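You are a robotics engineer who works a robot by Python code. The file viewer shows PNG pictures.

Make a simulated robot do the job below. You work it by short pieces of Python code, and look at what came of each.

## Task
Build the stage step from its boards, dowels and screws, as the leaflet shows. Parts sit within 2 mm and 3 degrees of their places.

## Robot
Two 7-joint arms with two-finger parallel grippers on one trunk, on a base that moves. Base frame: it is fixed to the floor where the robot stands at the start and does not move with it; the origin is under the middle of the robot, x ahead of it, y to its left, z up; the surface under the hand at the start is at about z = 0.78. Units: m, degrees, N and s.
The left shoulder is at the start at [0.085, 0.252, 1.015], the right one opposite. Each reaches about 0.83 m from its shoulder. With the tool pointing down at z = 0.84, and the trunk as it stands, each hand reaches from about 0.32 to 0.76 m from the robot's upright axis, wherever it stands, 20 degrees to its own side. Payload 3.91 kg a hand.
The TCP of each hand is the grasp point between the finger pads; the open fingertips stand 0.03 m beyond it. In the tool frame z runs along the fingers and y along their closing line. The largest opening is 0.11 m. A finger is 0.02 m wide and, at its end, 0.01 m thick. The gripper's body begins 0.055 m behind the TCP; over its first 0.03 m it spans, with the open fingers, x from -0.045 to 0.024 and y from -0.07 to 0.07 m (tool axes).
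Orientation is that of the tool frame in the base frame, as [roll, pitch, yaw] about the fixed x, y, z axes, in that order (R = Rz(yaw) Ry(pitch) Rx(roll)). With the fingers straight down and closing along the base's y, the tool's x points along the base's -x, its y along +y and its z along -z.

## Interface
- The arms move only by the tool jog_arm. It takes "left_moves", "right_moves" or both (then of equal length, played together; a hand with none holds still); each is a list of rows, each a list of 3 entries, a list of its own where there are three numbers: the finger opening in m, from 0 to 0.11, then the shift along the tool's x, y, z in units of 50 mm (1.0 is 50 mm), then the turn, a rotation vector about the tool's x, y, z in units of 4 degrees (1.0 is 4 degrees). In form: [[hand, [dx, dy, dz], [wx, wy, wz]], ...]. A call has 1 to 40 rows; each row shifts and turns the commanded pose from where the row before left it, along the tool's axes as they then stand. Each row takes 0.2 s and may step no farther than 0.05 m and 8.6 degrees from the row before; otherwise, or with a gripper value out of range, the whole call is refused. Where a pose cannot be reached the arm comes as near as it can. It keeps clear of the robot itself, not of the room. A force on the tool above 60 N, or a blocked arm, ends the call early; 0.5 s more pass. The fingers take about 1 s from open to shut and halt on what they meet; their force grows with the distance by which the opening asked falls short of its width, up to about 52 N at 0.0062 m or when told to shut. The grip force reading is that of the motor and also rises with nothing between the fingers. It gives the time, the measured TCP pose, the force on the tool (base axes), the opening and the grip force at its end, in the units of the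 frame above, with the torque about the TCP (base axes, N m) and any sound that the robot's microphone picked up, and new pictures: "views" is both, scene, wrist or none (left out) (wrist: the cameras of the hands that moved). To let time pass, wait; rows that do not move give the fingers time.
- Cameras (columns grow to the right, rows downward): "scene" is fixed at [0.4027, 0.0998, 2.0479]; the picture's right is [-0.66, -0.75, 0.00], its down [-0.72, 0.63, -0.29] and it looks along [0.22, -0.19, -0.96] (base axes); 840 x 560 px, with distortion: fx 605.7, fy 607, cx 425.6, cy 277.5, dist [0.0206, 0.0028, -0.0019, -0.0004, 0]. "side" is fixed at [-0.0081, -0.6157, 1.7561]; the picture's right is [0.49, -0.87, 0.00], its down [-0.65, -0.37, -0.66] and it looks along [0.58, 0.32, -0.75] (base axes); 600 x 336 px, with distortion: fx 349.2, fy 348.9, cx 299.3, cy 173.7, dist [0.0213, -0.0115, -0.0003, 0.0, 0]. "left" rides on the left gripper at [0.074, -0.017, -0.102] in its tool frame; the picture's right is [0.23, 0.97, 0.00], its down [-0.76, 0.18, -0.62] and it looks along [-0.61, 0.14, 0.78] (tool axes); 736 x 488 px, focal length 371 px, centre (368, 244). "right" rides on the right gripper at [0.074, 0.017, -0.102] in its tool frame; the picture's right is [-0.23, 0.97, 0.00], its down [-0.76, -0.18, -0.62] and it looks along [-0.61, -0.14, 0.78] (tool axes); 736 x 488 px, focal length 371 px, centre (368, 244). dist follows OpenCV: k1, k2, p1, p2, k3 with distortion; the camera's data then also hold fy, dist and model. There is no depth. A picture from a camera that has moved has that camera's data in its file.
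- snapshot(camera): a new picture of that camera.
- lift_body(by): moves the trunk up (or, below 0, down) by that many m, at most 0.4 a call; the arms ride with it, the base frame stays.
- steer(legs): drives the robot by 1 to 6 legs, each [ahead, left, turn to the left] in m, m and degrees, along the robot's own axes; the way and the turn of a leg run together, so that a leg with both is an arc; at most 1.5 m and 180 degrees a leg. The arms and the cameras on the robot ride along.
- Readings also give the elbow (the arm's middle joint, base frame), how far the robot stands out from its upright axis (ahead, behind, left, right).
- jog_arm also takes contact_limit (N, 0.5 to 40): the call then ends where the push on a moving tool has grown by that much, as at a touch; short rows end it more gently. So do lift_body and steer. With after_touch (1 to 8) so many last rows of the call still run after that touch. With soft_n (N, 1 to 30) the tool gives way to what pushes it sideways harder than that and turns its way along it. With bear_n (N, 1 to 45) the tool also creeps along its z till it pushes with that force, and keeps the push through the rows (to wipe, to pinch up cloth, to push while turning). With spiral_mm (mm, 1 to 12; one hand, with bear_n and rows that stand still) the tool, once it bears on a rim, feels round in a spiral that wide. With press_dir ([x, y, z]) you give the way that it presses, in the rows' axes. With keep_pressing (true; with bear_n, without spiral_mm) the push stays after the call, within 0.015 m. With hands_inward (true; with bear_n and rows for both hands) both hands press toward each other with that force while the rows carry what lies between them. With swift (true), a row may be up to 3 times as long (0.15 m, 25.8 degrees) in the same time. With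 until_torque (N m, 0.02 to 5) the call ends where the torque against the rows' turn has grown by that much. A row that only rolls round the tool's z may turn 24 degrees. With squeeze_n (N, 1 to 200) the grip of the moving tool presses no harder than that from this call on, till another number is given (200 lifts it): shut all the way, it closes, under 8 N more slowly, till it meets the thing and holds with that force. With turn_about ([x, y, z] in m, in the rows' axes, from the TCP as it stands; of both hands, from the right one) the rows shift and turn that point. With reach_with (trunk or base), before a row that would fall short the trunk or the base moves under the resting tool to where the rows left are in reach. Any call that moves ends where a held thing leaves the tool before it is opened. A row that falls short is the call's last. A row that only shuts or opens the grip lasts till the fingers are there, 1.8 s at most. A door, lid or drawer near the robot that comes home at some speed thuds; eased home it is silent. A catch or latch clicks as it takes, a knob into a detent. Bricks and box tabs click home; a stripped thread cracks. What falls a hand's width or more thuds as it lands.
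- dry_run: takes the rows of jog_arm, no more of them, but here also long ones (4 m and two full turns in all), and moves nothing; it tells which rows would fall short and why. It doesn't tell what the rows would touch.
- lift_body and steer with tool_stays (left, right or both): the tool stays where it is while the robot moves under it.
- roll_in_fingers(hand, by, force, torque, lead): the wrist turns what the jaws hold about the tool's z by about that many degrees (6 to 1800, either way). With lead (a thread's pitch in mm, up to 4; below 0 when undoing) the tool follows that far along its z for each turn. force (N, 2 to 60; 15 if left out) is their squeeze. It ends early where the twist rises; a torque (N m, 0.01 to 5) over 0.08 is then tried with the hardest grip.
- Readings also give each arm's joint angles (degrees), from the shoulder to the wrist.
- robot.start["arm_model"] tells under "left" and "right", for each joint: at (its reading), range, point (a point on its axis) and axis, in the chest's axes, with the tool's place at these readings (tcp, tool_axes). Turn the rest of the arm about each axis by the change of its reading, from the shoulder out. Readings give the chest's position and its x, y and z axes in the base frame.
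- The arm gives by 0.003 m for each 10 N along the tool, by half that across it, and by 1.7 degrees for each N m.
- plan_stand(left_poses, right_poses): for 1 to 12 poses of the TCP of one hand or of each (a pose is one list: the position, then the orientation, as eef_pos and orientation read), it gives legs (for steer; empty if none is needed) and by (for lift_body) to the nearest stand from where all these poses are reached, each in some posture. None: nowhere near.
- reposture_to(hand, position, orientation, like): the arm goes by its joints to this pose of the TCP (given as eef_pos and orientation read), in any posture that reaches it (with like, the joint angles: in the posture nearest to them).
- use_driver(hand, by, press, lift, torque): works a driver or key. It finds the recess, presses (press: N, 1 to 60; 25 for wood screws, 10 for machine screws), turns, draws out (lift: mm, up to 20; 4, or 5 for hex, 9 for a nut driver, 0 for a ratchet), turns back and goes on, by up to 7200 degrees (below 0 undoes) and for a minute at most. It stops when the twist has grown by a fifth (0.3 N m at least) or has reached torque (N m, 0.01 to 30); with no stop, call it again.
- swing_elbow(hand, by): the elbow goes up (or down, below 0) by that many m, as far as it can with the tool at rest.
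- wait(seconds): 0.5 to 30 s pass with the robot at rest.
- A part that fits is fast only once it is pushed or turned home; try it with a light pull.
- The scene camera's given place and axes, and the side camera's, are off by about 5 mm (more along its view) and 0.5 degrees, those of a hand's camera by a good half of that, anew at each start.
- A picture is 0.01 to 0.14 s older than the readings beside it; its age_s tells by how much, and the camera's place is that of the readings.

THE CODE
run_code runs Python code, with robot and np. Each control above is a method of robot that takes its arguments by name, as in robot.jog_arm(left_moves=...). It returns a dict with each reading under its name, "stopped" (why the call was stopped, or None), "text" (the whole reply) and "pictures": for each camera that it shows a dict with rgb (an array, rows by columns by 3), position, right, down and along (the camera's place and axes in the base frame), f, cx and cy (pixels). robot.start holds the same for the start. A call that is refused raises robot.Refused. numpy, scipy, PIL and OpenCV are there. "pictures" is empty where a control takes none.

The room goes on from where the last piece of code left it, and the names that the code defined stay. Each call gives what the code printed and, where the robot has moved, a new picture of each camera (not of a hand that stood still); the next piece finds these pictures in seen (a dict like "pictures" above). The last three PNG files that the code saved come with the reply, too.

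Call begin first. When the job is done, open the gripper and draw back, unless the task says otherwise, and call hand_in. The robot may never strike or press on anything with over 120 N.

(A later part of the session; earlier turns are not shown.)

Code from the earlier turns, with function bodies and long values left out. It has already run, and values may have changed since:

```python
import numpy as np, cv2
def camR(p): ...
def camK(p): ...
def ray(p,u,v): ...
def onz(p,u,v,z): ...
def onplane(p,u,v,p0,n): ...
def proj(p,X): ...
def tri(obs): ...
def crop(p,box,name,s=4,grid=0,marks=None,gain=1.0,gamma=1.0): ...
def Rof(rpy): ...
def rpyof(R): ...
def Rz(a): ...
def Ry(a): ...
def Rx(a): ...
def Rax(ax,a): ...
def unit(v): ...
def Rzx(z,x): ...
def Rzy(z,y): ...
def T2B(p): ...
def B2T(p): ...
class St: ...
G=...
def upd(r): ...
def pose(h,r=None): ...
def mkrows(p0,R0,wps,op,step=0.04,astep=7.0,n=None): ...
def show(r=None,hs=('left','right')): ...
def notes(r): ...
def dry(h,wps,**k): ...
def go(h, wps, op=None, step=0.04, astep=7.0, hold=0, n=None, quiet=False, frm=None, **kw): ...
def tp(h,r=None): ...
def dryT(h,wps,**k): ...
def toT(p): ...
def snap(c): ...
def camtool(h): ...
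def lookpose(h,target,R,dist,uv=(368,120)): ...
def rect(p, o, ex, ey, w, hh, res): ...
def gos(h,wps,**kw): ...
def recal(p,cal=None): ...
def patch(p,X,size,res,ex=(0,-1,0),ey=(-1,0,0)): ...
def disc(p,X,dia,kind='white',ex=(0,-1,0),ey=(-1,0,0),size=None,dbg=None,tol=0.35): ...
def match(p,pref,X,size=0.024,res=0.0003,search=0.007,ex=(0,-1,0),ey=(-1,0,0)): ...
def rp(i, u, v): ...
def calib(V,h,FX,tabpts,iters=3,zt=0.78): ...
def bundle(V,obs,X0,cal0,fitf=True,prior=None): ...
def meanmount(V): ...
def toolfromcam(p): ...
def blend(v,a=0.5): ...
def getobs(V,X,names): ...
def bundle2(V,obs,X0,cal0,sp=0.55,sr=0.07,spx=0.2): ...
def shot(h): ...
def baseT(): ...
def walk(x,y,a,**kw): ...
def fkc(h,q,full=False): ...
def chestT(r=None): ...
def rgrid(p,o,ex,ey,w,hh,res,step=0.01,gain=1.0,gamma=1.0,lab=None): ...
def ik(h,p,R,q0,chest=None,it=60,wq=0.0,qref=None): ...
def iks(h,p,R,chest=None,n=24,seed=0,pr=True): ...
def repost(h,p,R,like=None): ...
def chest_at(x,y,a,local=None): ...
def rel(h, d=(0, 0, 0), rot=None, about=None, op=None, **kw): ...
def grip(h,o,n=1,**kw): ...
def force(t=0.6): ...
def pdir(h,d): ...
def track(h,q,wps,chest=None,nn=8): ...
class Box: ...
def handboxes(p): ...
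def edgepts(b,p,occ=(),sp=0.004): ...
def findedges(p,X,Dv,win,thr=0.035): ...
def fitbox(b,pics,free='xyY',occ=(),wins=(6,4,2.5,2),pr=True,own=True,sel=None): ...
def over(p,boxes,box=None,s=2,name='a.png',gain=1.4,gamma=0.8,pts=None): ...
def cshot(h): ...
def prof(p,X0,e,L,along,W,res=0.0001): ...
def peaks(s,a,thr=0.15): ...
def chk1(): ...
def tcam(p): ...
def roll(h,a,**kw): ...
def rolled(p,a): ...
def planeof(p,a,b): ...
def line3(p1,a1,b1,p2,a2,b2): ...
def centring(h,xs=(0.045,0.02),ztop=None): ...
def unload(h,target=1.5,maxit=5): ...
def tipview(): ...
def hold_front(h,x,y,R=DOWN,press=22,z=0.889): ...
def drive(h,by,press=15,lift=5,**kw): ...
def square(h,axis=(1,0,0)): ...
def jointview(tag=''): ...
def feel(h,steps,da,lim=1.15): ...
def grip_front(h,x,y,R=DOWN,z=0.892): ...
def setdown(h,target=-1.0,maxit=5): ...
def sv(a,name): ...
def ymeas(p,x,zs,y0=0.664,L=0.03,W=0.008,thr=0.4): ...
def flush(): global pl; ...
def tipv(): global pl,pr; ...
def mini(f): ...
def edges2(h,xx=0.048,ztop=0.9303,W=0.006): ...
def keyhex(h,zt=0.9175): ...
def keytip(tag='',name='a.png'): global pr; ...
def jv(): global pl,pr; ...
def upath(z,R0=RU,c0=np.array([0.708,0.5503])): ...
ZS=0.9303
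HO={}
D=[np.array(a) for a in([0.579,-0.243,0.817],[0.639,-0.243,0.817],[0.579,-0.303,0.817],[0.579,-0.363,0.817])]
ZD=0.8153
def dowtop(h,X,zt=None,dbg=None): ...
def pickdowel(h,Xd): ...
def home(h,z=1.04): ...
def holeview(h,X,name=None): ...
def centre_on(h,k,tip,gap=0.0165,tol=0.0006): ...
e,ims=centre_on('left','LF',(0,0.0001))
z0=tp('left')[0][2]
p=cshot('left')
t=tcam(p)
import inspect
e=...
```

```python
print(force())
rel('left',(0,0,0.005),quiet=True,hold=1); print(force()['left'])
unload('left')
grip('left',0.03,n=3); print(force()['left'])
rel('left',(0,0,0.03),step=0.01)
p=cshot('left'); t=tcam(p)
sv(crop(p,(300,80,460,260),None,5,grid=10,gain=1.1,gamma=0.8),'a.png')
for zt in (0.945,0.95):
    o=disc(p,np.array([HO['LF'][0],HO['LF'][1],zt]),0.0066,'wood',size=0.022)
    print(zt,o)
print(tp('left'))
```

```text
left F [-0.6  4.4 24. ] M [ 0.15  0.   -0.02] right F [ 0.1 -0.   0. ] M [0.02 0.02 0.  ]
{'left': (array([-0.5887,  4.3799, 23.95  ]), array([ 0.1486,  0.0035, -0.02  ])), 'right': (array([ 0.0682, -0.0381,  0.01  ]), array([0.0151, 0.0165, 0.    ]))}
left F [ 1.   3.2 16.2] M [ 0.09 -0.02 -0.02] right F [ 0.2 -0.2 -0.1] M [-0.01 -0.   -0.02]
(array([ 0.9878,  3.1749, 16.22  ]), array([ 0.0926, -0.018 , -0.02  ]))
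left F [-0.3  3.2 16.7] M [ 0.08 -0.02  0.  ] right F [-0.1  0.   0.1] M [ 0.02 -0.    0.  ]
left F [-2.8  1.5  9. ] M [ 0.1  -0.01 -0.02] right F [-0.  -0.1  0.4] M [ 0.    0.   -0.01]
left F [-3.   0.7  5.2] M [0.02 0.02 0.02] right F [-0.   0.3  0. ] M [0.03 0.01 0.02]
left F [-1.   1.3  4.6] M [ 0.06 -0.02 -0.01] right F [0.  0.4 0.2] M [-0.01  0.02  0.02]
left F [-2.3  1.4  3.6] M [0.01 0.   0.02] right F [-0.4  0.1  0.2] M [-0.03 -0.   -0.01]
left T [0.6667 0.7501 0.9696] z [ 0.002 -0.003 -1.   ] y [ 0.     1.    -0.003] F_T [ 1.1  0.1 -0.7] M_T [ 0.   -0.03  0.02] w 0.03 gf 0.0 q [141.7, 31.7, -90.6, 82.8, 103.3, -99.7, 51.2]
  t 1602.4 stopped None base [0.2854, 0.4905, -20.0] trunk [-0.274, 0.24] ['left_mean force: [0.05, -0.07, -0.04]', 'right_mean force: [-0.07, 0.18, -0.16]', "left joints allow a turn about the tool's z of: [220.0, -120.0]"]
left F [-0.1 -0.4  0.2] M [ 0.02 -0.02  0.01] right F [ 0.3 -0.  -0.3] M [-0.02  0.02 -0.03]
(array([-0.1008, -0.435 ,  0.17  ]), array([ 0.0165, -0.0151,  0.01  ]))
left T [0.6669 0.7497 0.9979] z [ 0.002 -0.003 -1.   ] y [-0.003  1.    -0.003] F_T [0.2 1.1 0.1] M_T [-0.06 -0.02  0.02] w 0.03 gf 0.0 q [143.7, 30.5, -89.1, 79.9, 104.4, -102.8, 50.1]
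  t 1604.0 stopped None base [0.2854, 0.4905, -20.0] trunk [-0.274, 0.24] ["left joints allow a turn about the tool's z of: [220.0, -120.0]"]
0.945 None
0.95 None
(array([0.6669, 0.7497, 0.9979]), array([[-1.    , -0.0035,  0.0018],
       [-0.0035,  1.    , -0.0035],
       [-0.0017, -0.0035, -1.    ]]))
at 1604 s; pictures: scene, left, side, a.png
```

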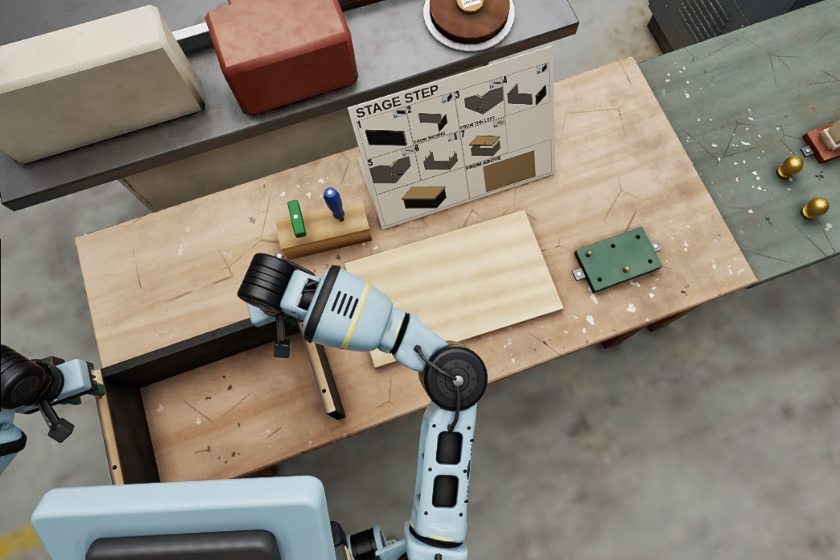

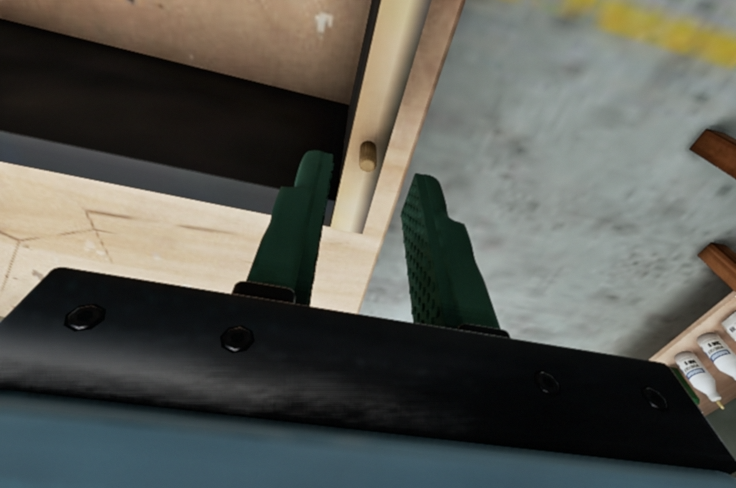

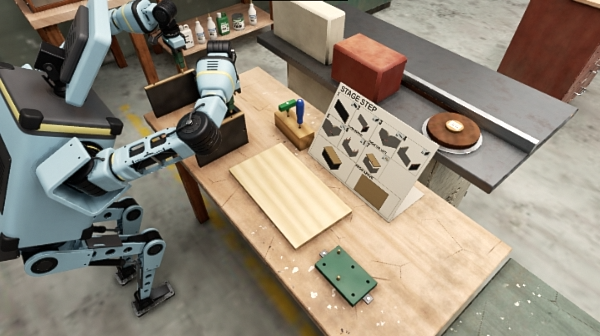

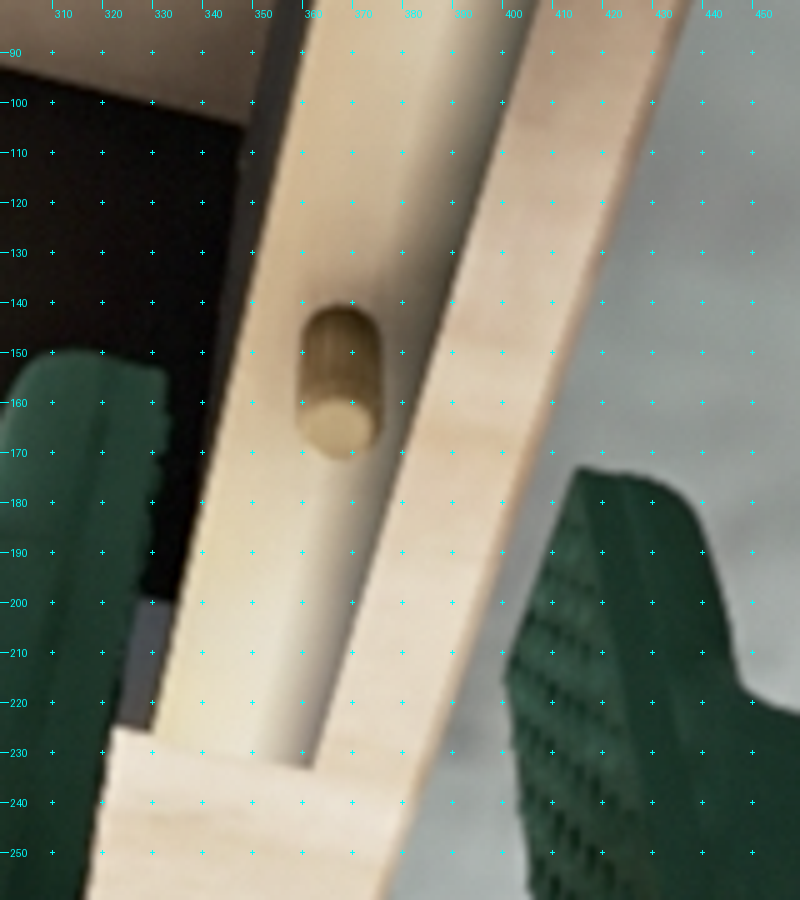

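```python
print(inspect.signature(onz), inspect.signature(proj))
for z in (0.93,0.94,0.945,0.95,0.955):
    print(z, proj(p,[[0.6667,0.7505,z]]), onz(p,(367,165),z))
grip('left',0.0,n=2)
p=cshot('left'); sv(crop(p,(300,80,460,260),None,5,grid=10,gain=1.1,gamma=0.8),'a.png')
```

```text
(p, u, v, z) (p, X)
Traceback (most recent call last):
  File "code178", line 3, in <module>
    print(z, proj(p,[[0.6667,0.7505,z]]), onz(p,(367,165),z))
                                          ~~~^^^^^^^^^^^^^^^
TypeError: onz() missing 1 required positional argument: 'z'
at 1604 s; pictures: none, as the robot has not moved
```

```python
for z in (0.93,0.94,0.945,0.95,0.955):
    print(z, proj(p,[[0.6667,0.7505,z]]), onz(p,367,165,z))
grip('left',0.0,n=2)
p=cshot('left'); sv(crop(p,(300,80,460,260),None,5,grid=10,gain=1.1,gamma=0.8),'a.png')
```

```text
0.93 [[371.5056 142.8038]] [0.6783 0.7511 0.93  ]
0.94 [[371.5495 152.0932]] [0.6734 0.75   0.94  ]
0.945 [[371.5729 157.0713]] [0.6709 0.7494 0.945 ]
0.95 [[371.5976 162.2935]] [0.6684 0.7489 0.95  ]
0.955 [[371.6235 167.7782]] [0.6659 0.7483 0.955 ]
left T [0.6667 0.7491 0.998 ] z [ 0.002 -0.002 -1.   ] y [-0.003  1.    -0.002] F_T [ 0.6 -0.1 -0.7] M_T [-0.04  0.    0.02] w 0.0 gf 40.0 q [143.7, 30.5, -89.1, 79.9, 104.4, -102.8, 50.2]
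  t 1605.1 stopped None base [0.2854, 0.4905, -20.0] trunk [-0.274, 0.24] ['left_mean force: [0.04, -0.05, 0.1]', 'right_mean force: [0.18, -0.04, 0.09]', "left joints allow a turn about the tool's z of: [220.0, -120.0]"]
at 1605 s; pictures: scene, left, side, a.png
```

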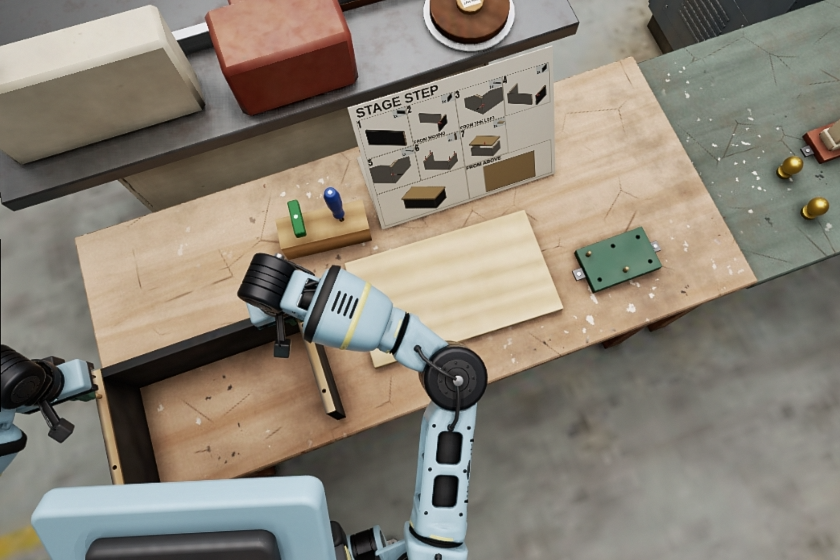

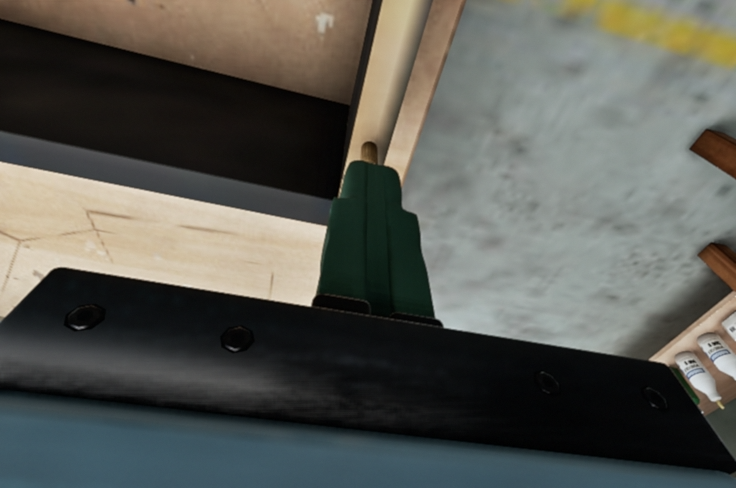

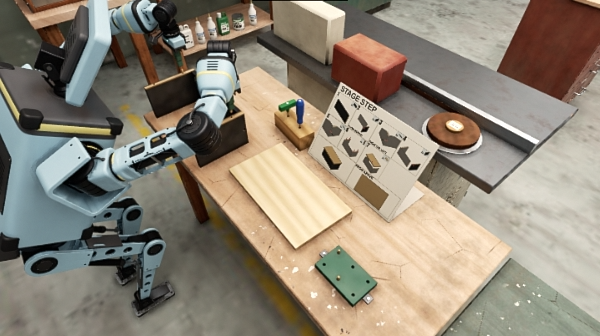

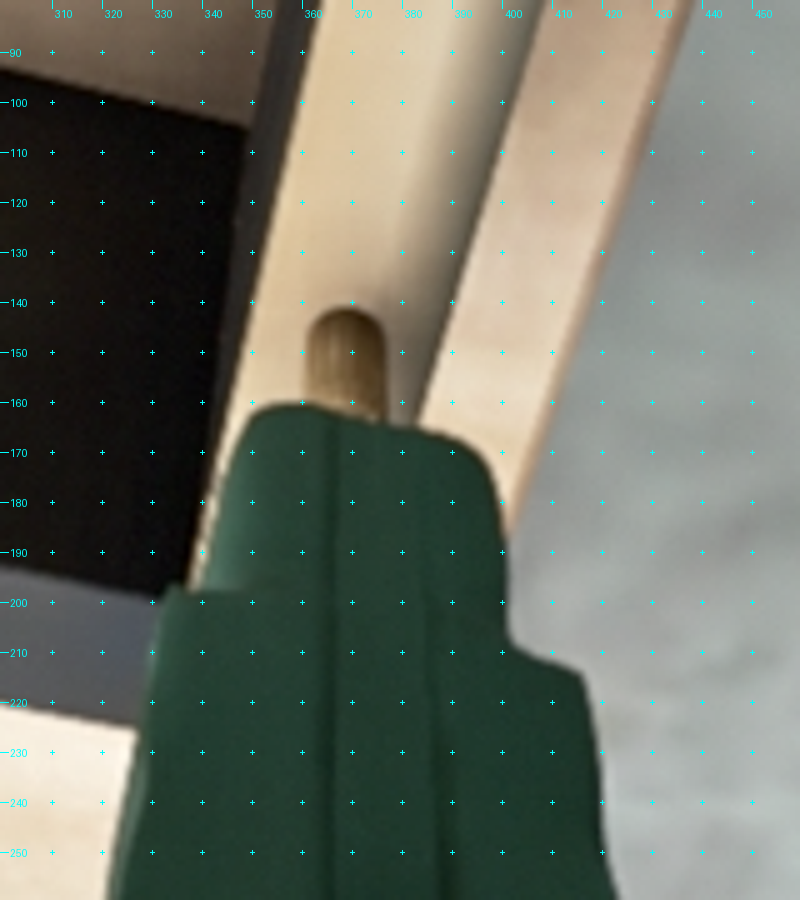

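```python
grip('left',0.0,n=2,squeeze_n=200)
rel('left',(0.001,0,-0.010),step=0.01,quiet=True)
r=rel('left',(0,0,-0.014),step=0.002,contact_limit=3,quiet=True)
print(G.last['stopped']); F=force()['left'][0]; print(tp('left')[0],F)
log=[]
for i in range(10):
    rel('left',(0,0,-0.002),hold=2,quiet=True)
    F=force()['left'][0]; P=tp('left')[0]; log.append((P,F)); print(i,P,F,G.last['stopped'])
    if F[2]>36: break
```

```text
left T [0.6667 0.7492 0.998 ] z [ 0.002 -0.002 -1.   ] y [-0.003  1.    -0.002] F_T [-0.3 -0.   0. ] M_T [-0.02  0.03  0.02] w 0.0 gf 39.9 q [143.7, 30.5, -89.1, 79.9, 104.4, -102.8, 50.2]
  t 1605.6 stopped None base [0.2854, 0.4905, -20.0] trunk [-0.274, 0.24] ['left_mean force: [0.21, 0.25, 0.1]', 'right_mean force: [0.25, 0.03, -0.11]', "left joints allow a turn about the tool's z of: [220.0, -120.0]"]
stopped in row 7 (left hand): the force on the tool changed by as much as was asked; the commanded pose now lies on the row's line, as far along as the tool got
left F [0.2 0.1 0.5] M [0.02 0.01 0.01] right F [ 0.4  0.  -0.5] M [ 0.03  0.01 -0.01]
[0.6678 0.7505 0.9795] [0.2334 0.0896 0.51  ]
left F [-0.9  0.2  3.8] M [-0.01  0.02  0.  ] right F [-0.1 -0.1  0.3] M [-0.01 -0.   -0.01]
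0 [0.6657 0.75   0.979 ] [-0.9095  0.165   3.8   ] None
left F [-0.5  0.6  7.4] M [ 0.04 -0.01  0.02] right F [ 0.2 -0.2  0.5] M [-0.04  0.02  0.02]
1 [0.6691 0.749  0.981 ] [-0.523   0.5812  7.37  ] None
left F [ 0.1 -0.5 11.1] M [-0.   -0.02  0.01] right F [-0.2  0.1 -0.2] M [0.01 0.01 0.  ]
2 [0.6688 0.7485 0.9807] [ 0.1418 -0.4811 11.12  ] None
left F [ 0.6 -0.3 14.8] M [-0.01 -0.04  0.01] right F [ 0.   0.1 -0.1] M [0.01 0.03 0.  ]
3 [0.6675 0.7487 0.979 ] [ 0.5907 -0.2553 14.82  ] None
left F [ 3.7 -0.7 18.2] M [ 0.01 -0.11 -0.03] right F [ 0.2 -0.1 -0.2] M [0.01 0.   0.01]
4 [0.6674 0.7487 0.9789] [ 3.7085 -0.6759 18.22  ] None
left F [ 0.9  0.2 21.8] M [ 0.03 -0.03 -0.02] right F [-0.1 -0.2  0.1] M [0. 0. 0.]
5 [0.6674 0.7487 0.9789] [ 0.8538  0.2313 21.77  ] None
left F [ 1.4  0.9 25.8] M [ 0.05 -0.05 -0.01] right F [-0.1 -0.4 -0.1] M [-0.02 -0.02 -0.03]
6 [0.6673 0.7487 0.9788] [ 1.4315  0.903  25.76  ] None
left F [ 1.5  0.9 27.7] M [ 0.07 -0.04 -0.01] right F [-0.2 -0.4 -0. ] M [ 0.02  0.04 -0.02]
7 [0.6668 0.7497 0.9775] [ 1.4746  0.9302 27.74  ] None
left F [ 1.6  1.5 29.6] M [ 0.07 -0.08 -0.07] right F [-0.1  0.3  0.1] M [ 0.03 -0.03 -0.03]
8 [0.6661 0.7497 0.9769] [ 1.5963  1.5339 29.59  ] None
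left F [ 1.6  1.8 31.9] M [ 0.08 -0.05  0.  ] right F [-0.1  0.  -0.6] M [0.02 0.01 0.  ]
9 [0.668  0.7478 0.977 ] [ 1.6388  1.7859 31.94  ] None
at 1622 s; pictures: scene, left, side
```

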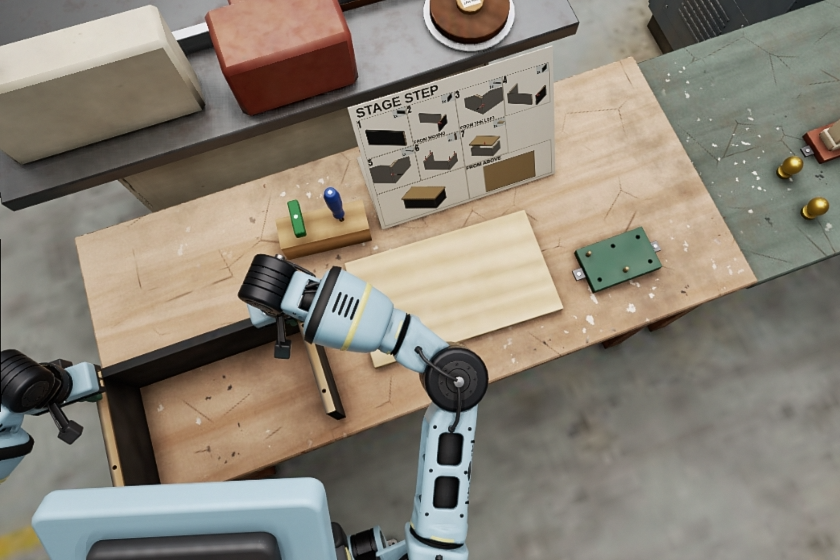

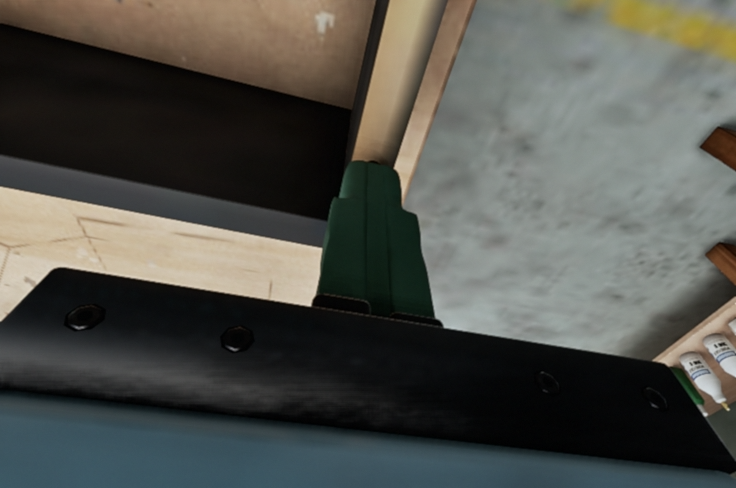

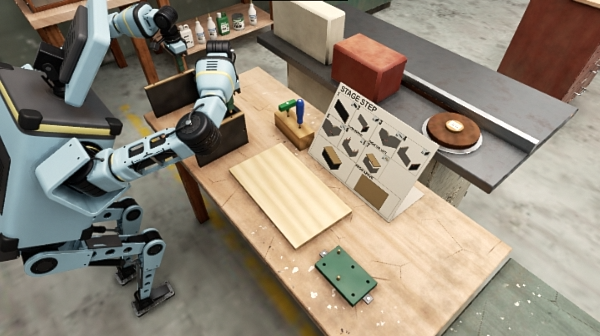

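```python
def fq(h):
    import io,contextlib
    with contextlib.redirect_stdout(io.StringIO()):
        F=force()[h][0]
    return F
prev=log[-1][1][2]; stiff=0
for i in range(12):
    rel('left',(0,0,-0.002),hold=2,quiet=True)
    F=fq('left'); P=tp('left')[0]; log.append((P,F)); print(i,P,F,'dF %.1f'%(F[2]-prev),G.last['stopped'])
    stiff=stiff+1 if F[2]-prev>3.1 else 0
    prev=F[2]
    if F[2]>52 or stiff>=2 or G.last['stopped']: break
```

```text
0 [0.668  0.7486 0.9752] [ 2.0625  1.9379 34.05  ] dF 2.1 None
1 [0.668  0.7486 0.9748] [ 1.3403  1.9498 34.98  ] dF 0.9 None
2 [0.6664 0.7482 0.9748] [ 2.0199  2.607  37.44  ] dF 2.5 None
3 [0.6662 0.7491 0.9729] [ 2.0062  2.5589 39.29  ] dF 1.9 None
4 [0.6662 0.749  0.9724] [ 1.7372  2.8413 40.67  ] dF 1.4 None
5 [0.6666 0.7488 0.9727] [ 1.5855  2.6224 42.75  ] dF 2.1 None
6 [0.6666 0.7488 0.9725] [ 1.8494  3.1628 45.74  ] dF 3.0 None
7 [0.6665 0.7488 0.9725] [ 1.5931  3.1608 48.21  ] dF 2.5 None
8 [0.6664 0.7488 0.9724] [ 1.77    3.5929 53.54  ] dF 5.3 None
at 1634 s; pictures: scene, left, side
```

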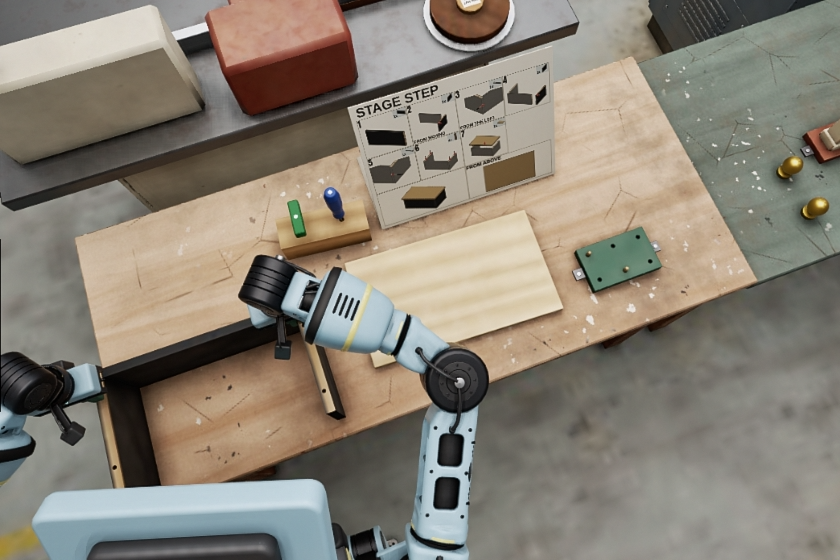

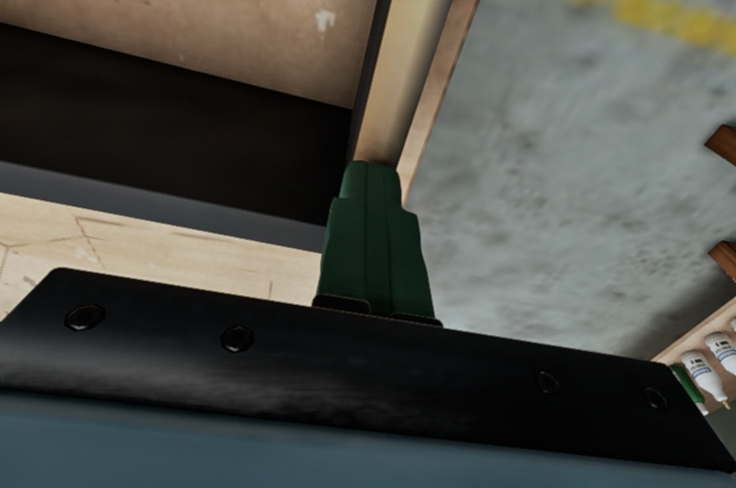

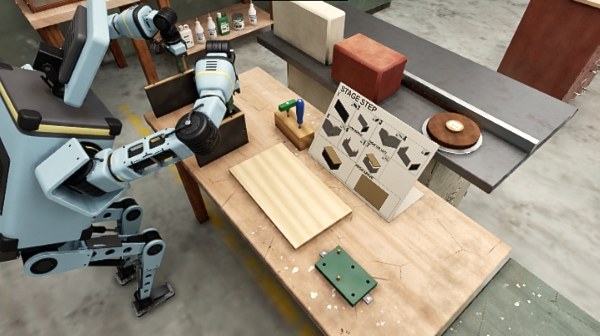

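```python
rel('left',(0,0,0.05),step=0.01,quiet=True); print(fq('left'),tp('left')[0])
rel('left',(0,0,0.02),step=0.02,op=0.03,quiet=True); grip('left',0.03,n=3)
p=cshot('left'); sv(crop(p,(300,80,460,260),None,5,grid=10,gain=1.1,gamma=0.8),'a.png')
e,ims=centre_on('right','RF',(-0.0011,-0.0009))
sv(np.hstack(ims[-2:]),'b.png'); print(e,tp('right')[0])
```

```text
[ 0.0219 -0.5593  0.06  ] [0.6696 0.7485 0.9907]
left T [0.6692 0.7471 1.0104] z [ 0.002 -0.002 -1.   ] y [-0.002  1.    -0.002] F_T [ 0.4 -0.3  0.1] M_T [0.01 0.03 0.01] w 0.03 gf 0.1 q [144.0, 29.4, -87.8, 77.8, 104.2, -104.5, 49.6]
  t 1637.8 stopped None base [0.2854, 0.4905, -20.0] trunk [-0.274, 0.24] ['left_mean force: [0.36, -0.04, -0.11]', 'right_mean force: [0.0, -0.47, 0.05]', "left joints allow a turn about the tool's z of: [220.0, -130.0]"]
right hole [0.6671 0.3686 0.9303] d 0.0075 tool [ 0.0038 -0.0027  0.0703]
right hole [0.6682 0.3677 0.9303] d 0.0076 tool [-0.0002 -0.0004  0.0673]
right hole [0.6678 0.368  0.9303] d 0.0076 tool [-0.0013 -0.0009  0.0666]
[-0.0013 -0.0009  0.0666] [0.6659 0.3692 0.9971]
at 1639 s; pictures: scene, right, left, side, a.png, b.png
```

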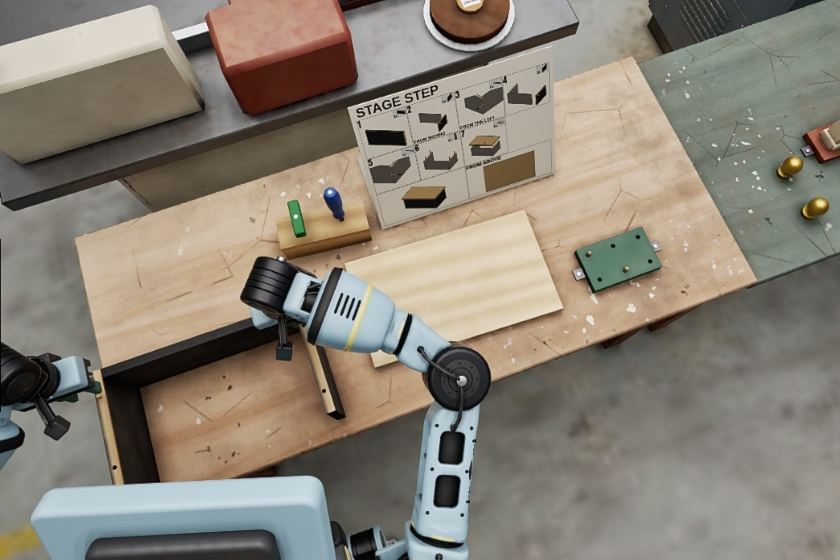

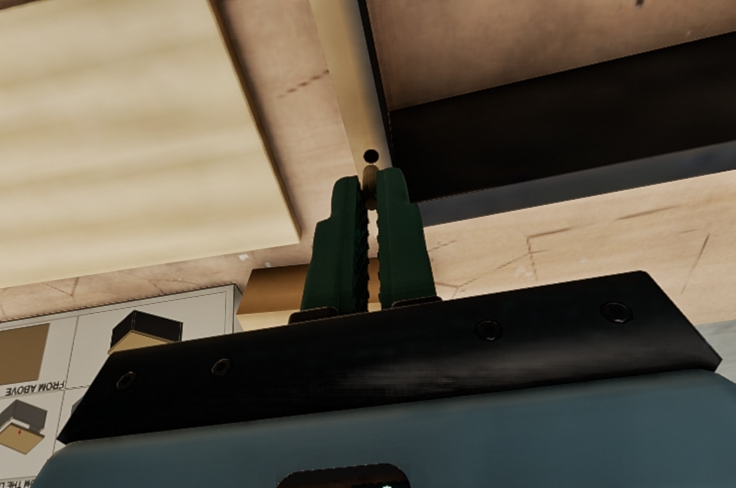

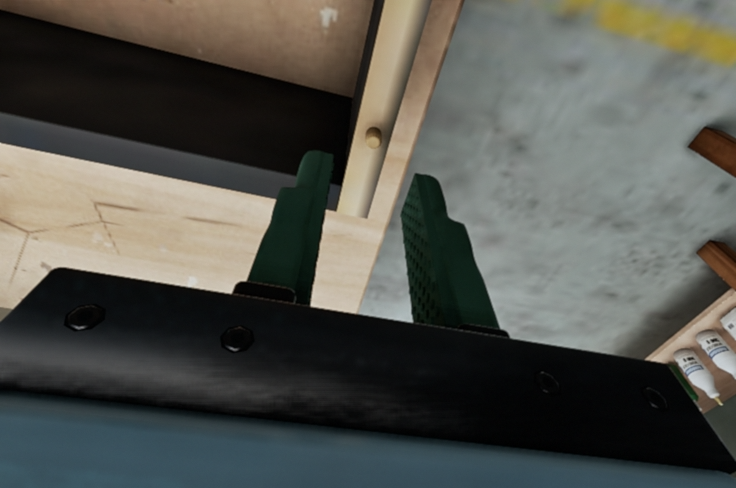

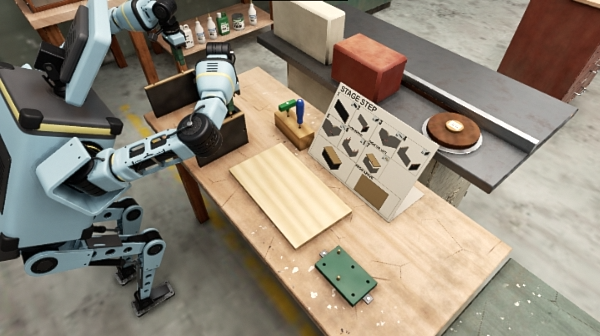

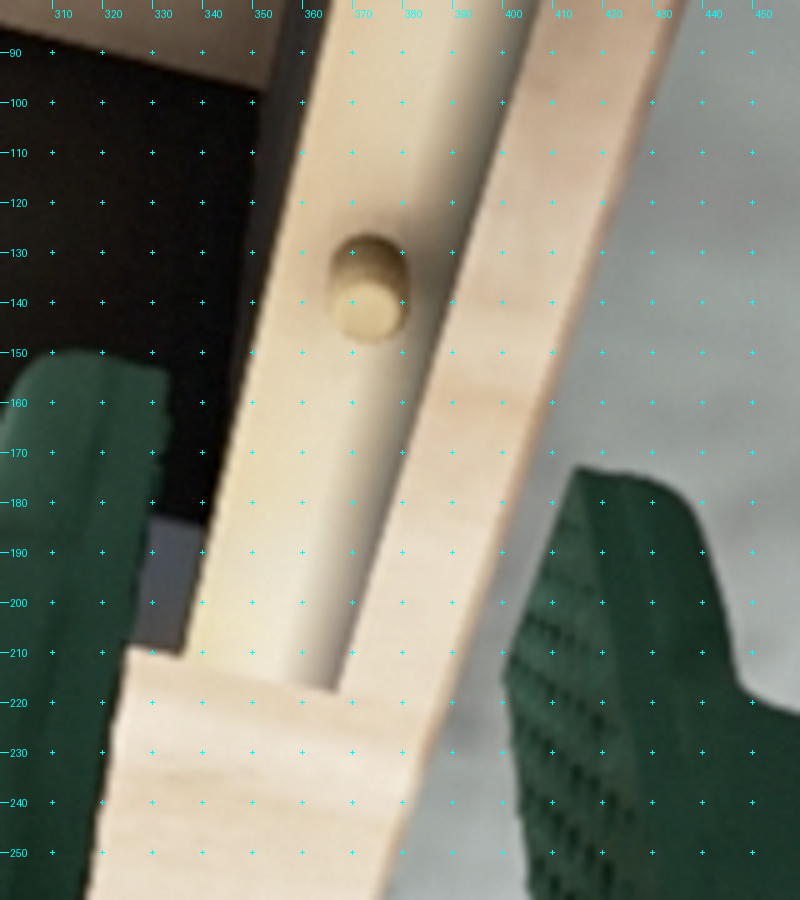

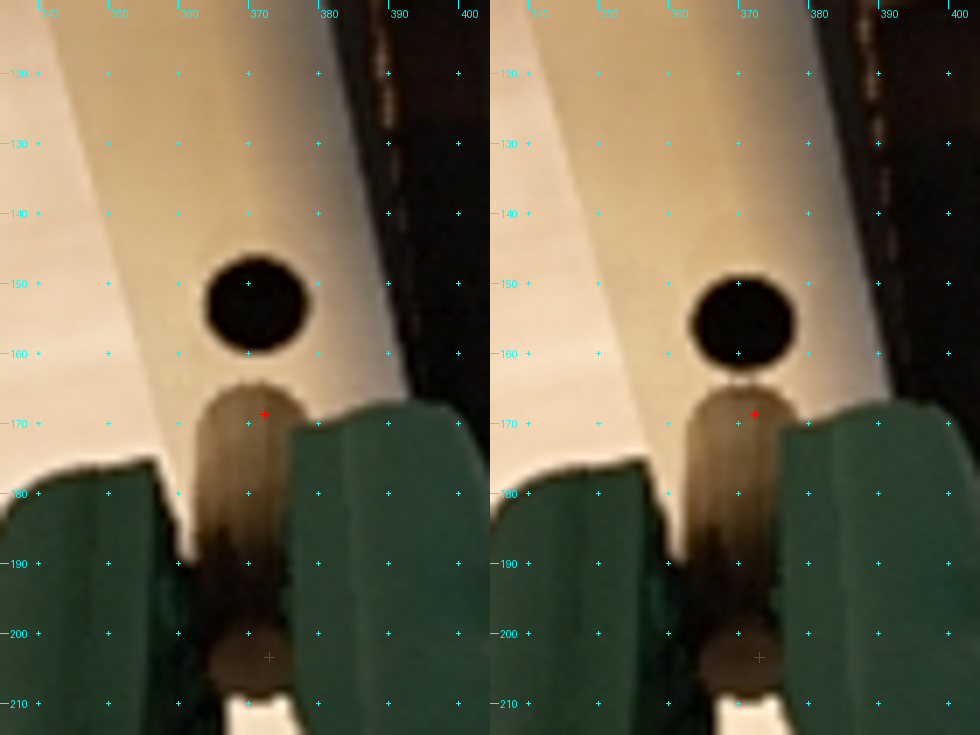

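```python
def dview(h):
    p=cshot(h); t=tcam(p)
    return np.array(crop(p,(335,130,405,225),None,7,grid=10,gain=1.3,gamma=0.8,marks=proj(t,[[0,0,0.02],[0,0,0.05]])))
rel('right',(0,0,-0.012),step=0.006,quiet=True)
i0=dview('right'); print(tp('right')[0])
rel('right',(0,0,-0.014),step=0.001,contact_limit=5,quiet=True); print(G.last['stopped'])
print(fq('right'),tp('right')[0]); i1=dview('right'); sv(np.hstack([i0,i1]),'b.png')
```

```text
[0.6663 0.3699 0.9853]
stopped in row 11 (right hand): the force on the tool changed by as much as was asked; the commanded pose now lies on the row's line, as far along as the tool got
[-0.0631 -2.1237  0.09  ] [0.6676 0.3697 0.9773]
at 1643 s; pictures: scene, right, side, b.png
```

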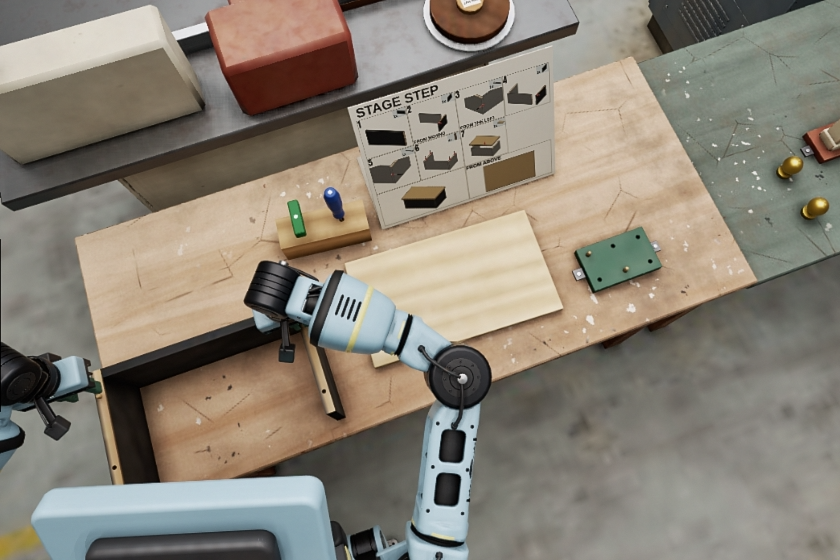

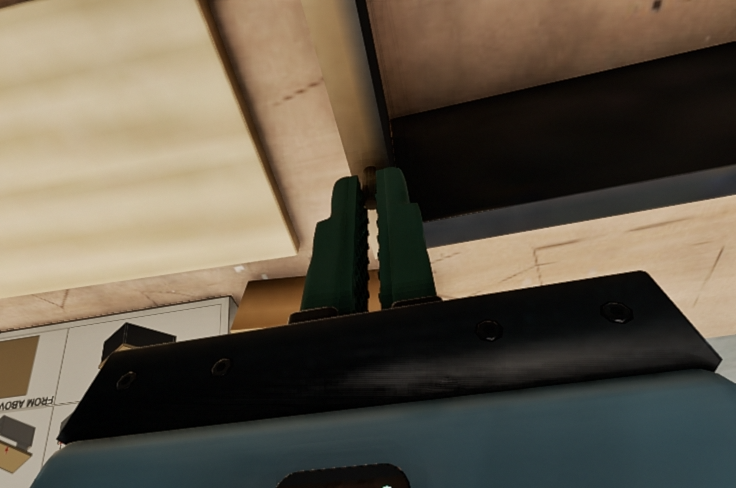

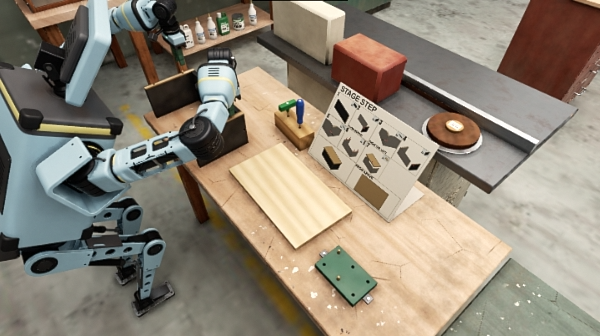

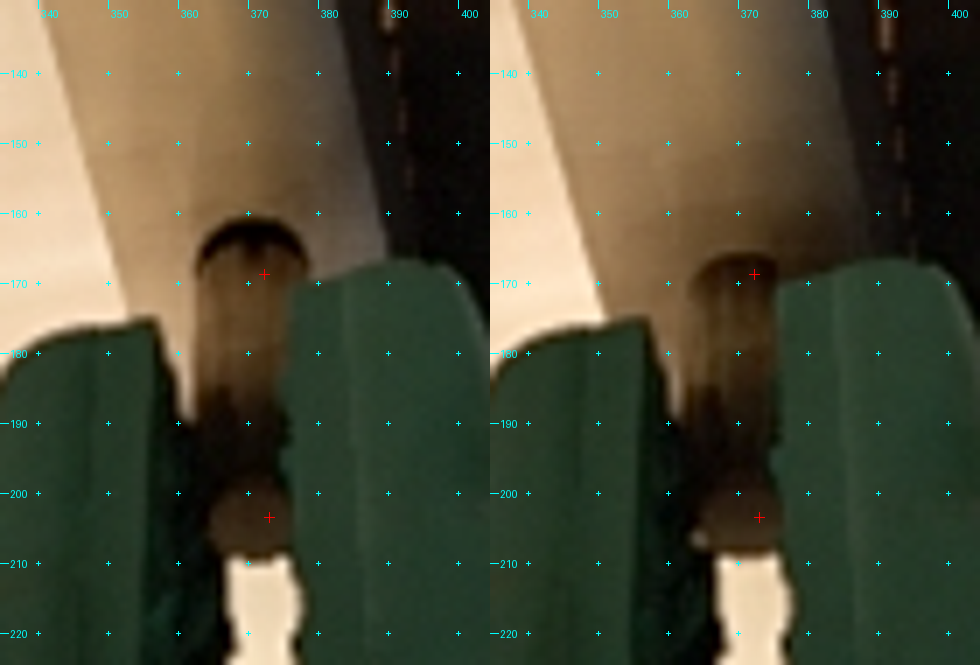

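```python
def pushin(h,Fmax=20):
    for i in range(16):
        rel(h,(0,0,-0.002),hold=1,quiet=True)
        F=fq(h); P=tp(h)[0]; print(i,P,F)
        if F[2]>Fmax or P[2]<0.968: break
    return F,P
F,P=pushin('right')
sv(dview('right'),'b.png')
```

```text
0 [0.6669 0.3698 0.9768] [ 0.4812 -1.979   1.82  ]
1 [0.6662 0.3685 0.9763] [ 0.001  -2.8489  5.75  ]
2 [0.6666 0.3683 0.9751] [-0.9383 -3.2201  6.45  ]
3 [0.6665 0.3682 0.9751] [ 0.9595 -1.774   8.47  ]
4 [0.6661 0.3672 0.973 ] [ 1.1967 -2.3363 11.04  ]
5 [0.6642 0.3693 0.972 ] [-0.0314 -4.1038 11.88  ]
6 [0.6655 0.3695 0.9702] [-1.7945 -1.6315 10.18  ]
7 [0.6642 0.369  0.9665] [-2.18   -1.5759 10.9   ]
at 1652 s; pictures: scene, right, side, b.png
```

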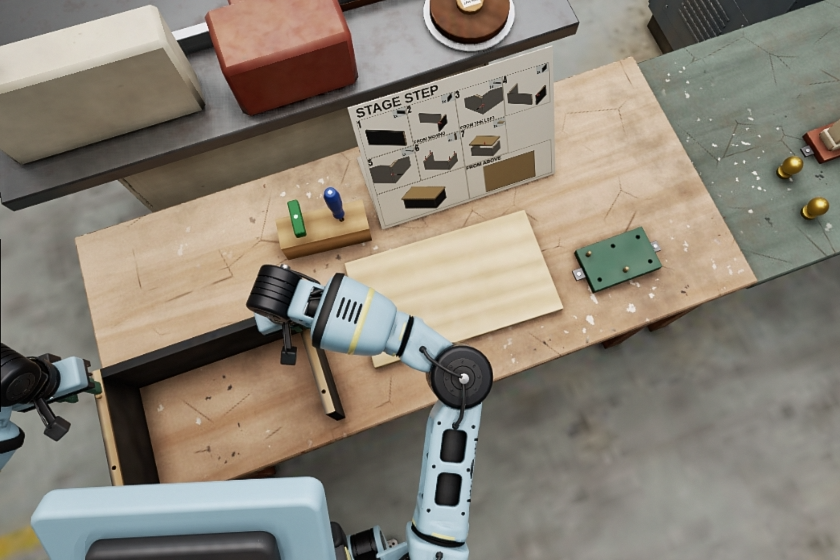

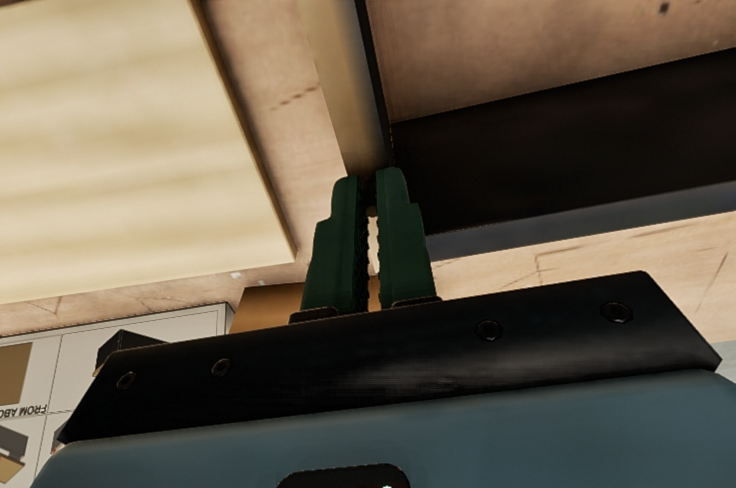

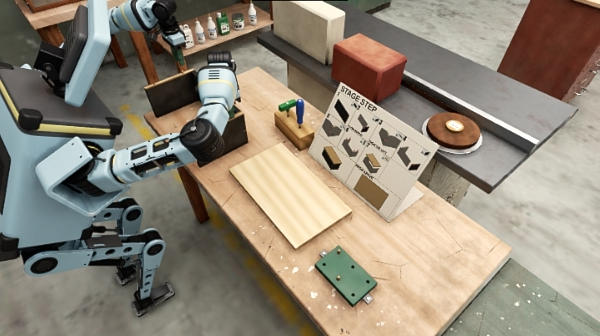

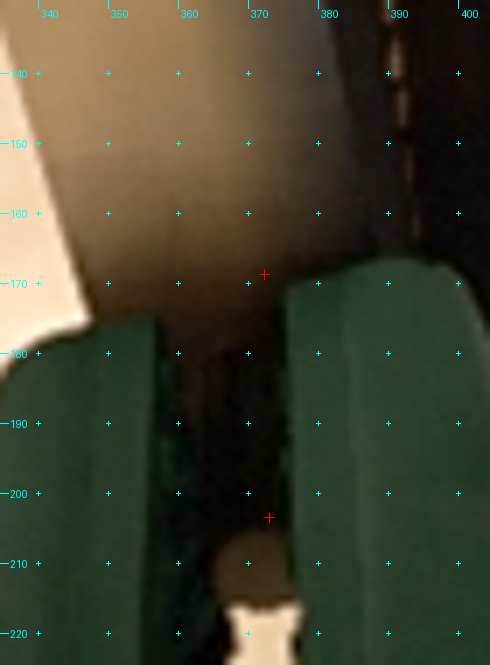

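```python
import io,contextlib
def quiet(f,*a,**k):
    with contextlib.redirect_stdout(io.StringIO()):
        return f(*a,**k)
def letgo(h):
    F=fq(h)
    rel(h,(0,0,min(0.01,F[2]*0.00045)),quiet=True,hold=1); print(fq(h))
    quiet(grip,h,0.03,n=3); print(fq(h))
    z=tp(h)[0][2]
    rel(h,(0,0,1.002-z),step=0.01,quiet=True)
    p=cshot(h); sv(crop(p,(320,100,430,220),None,6,grid=10,gain=1.2,gamma=0.8),'a.png'); return p
p=letgo('right'); print(tp('right')[0])
for z in (0.93,0.95,0.955): print(z,proj(p,[[0.6678,0.368,z]]))
```

```text
[-0.0551 -0.7495  0.72  ]
[-0.1809  0.0805  0.18  ]
[0.6673 0.3695 0.9998]
0.93 [[370.4216 151.0922]]
0.95 [[370.8226 169.5791]]
0.955 [[370.9344 174.7361]]
at 1657 s; pictures: scene, right, side, a.png
```

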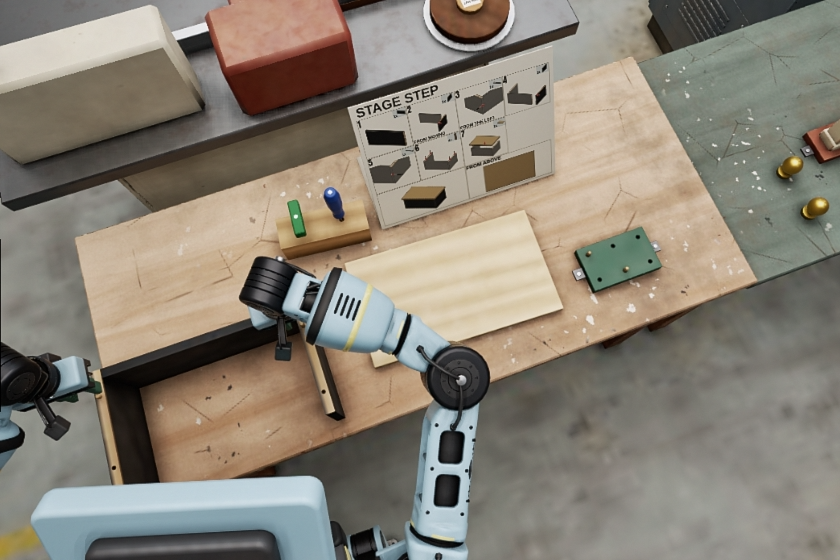

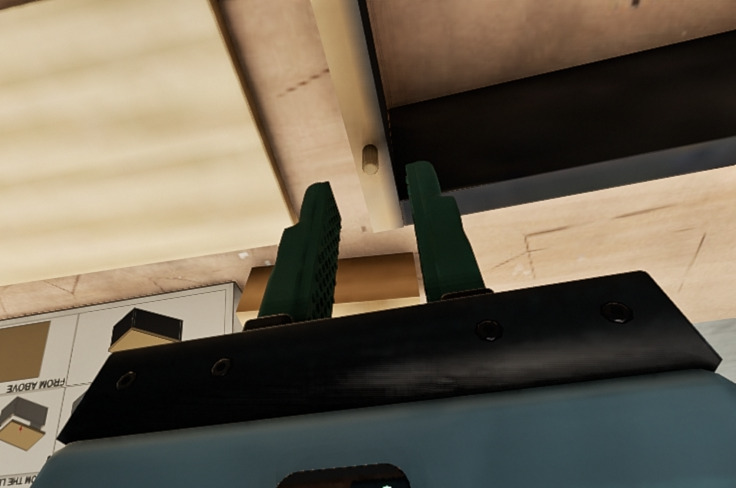

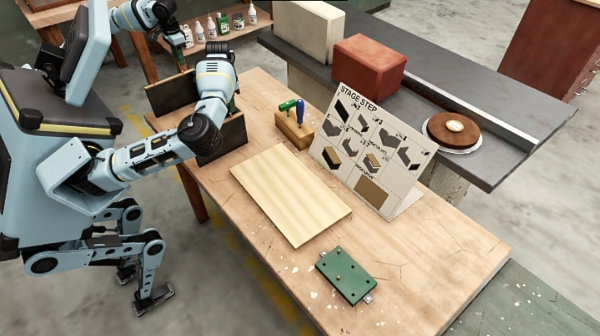

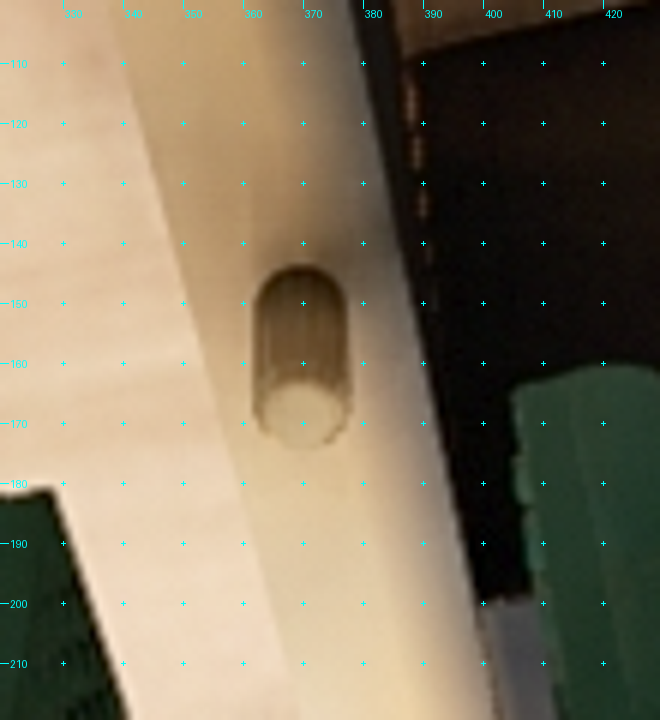

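```python
def presshome(h,Fmax=51):
    quiet(grip,h,0.0,n=2,squeeze_n=200)
    z=tp(h)[0][2]
    rel(h,(0,0,0.990-z),step=0.01,quiet=True)
    rel(h,(0,0,-0.016),step=0.002,contact_limit=3,quiet=True); print(G.last['stopped'])
    F=fq(h); P=tp(h)[0]; print('touch',P,F); prev=F[2]; zs=[]
    for i in range(30):
        d=0.004 if prev<14 else 0.002
        rel(h,(0,0,-d),step=0.002,hold=2,quiet=True)
        F=fq(h); P=tp(h)[0]; print(i,P,F,'dF %.1f'%(F[2]-prev),G.last['stopped'] or ''); prev=F[2]; zs.append((P[2],F[2]))
        if F[2]>Fmax or G.last['stopped']: break
        if P[2]<0.974 and len(zs)>3 and zs[-4][0]-P[2]<0.0005 and F[2]-zs[-4][1]>9: break
        if np.linalg.norm(F[:2])>9: break
    rel(h,(0,0,0.055),step=0.01,quiet=True); print(fq(h),tp(h)[0])
    rel(h,(0,0,1.012-tp(h)[0][2]),step=0.02,op=0.03,quiet=True); quiet(grip,h,0.03,n=3)
    p=cshot(h); sv(crop(p,(320,100,430,220),None,6,grid=10,gain=1.2,gamma=0.8),'a.png')
presshome('right')
```

```text
stopped in row 6 (right hand): the force on the tool changed by as much as was asked; the commanded pose now lies on the row's line, as far along as the tool got
touch [0.6655 0.3697 0.9808] [-0.3239 -0.1886  0.43  ]
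0 [0.6656 0.3703 0.9807] [-1.2515  0.9442  7.44  ] dF 7.0 
1 [0.666  0.3703 0.9802] [ 1.7496 -1.1815 12.24  ] dF 4.8 
2 [0.6652 0.371  0.9787] [-1.9283 -0.8366 18.07  ] dF 5.8 
3 [0.6665 0.3676 0.9775] [ 1.3441 -4.2828 19.89  ] dF 1.8 
4 [0.6686 0.3701 0.9772] [ 3.9825 -1.1384 21.64  ] dF 1.8 
5 [0.6643 0.3709 0.978 ] [ 2.7244 -1.4607 25.46  ] dF 3.8 
6 [0.6641 0.3711 0.9777] [ 0.8918  0.1602 28.35  ] dF 2.9 
7 [0.6644 0.3708 0.9765] [ 0.1998 -0.7159 30.68  ] dF 2.3 
8 [0.6654 0.3703 0.976 ] [-0.508 -0.602 32.76 ] dF 2.1 
9 [0.6644 0.3694 0.9749] [-1.619  -2.2282 35.39  ] dF 2.6 
10 [0.6629 0.3704 0.9742] [-1.3916 -2.5694 37.81  ] dF 2.4 
11 [0.6631 0.371  0.9737] [-3.6497 -1.6259 39.37  ] dF 1.6 
12 [0.6632 0.3694 0.9712] [-3.2208 -3.3572 40.82  ] dF 1.5 
13 [0.6637 0.3713 0.9709] [ 0.4812  0.2811 43.24  ] dF 2.4 
14 [0.6649 0.3713 0.9723] [ 0.2392 -2.0183 47.2   ] dF 4.0 
15 [0.6678 0.3714 0.9722] [ 3.3001  0.5277 50.41  ] dF 3.2 
[0.0259 0.1278 0.22  ] [0.6678 0.3702 0.9983]
at 1687 s; pictures: scene, right, side, a.png
```

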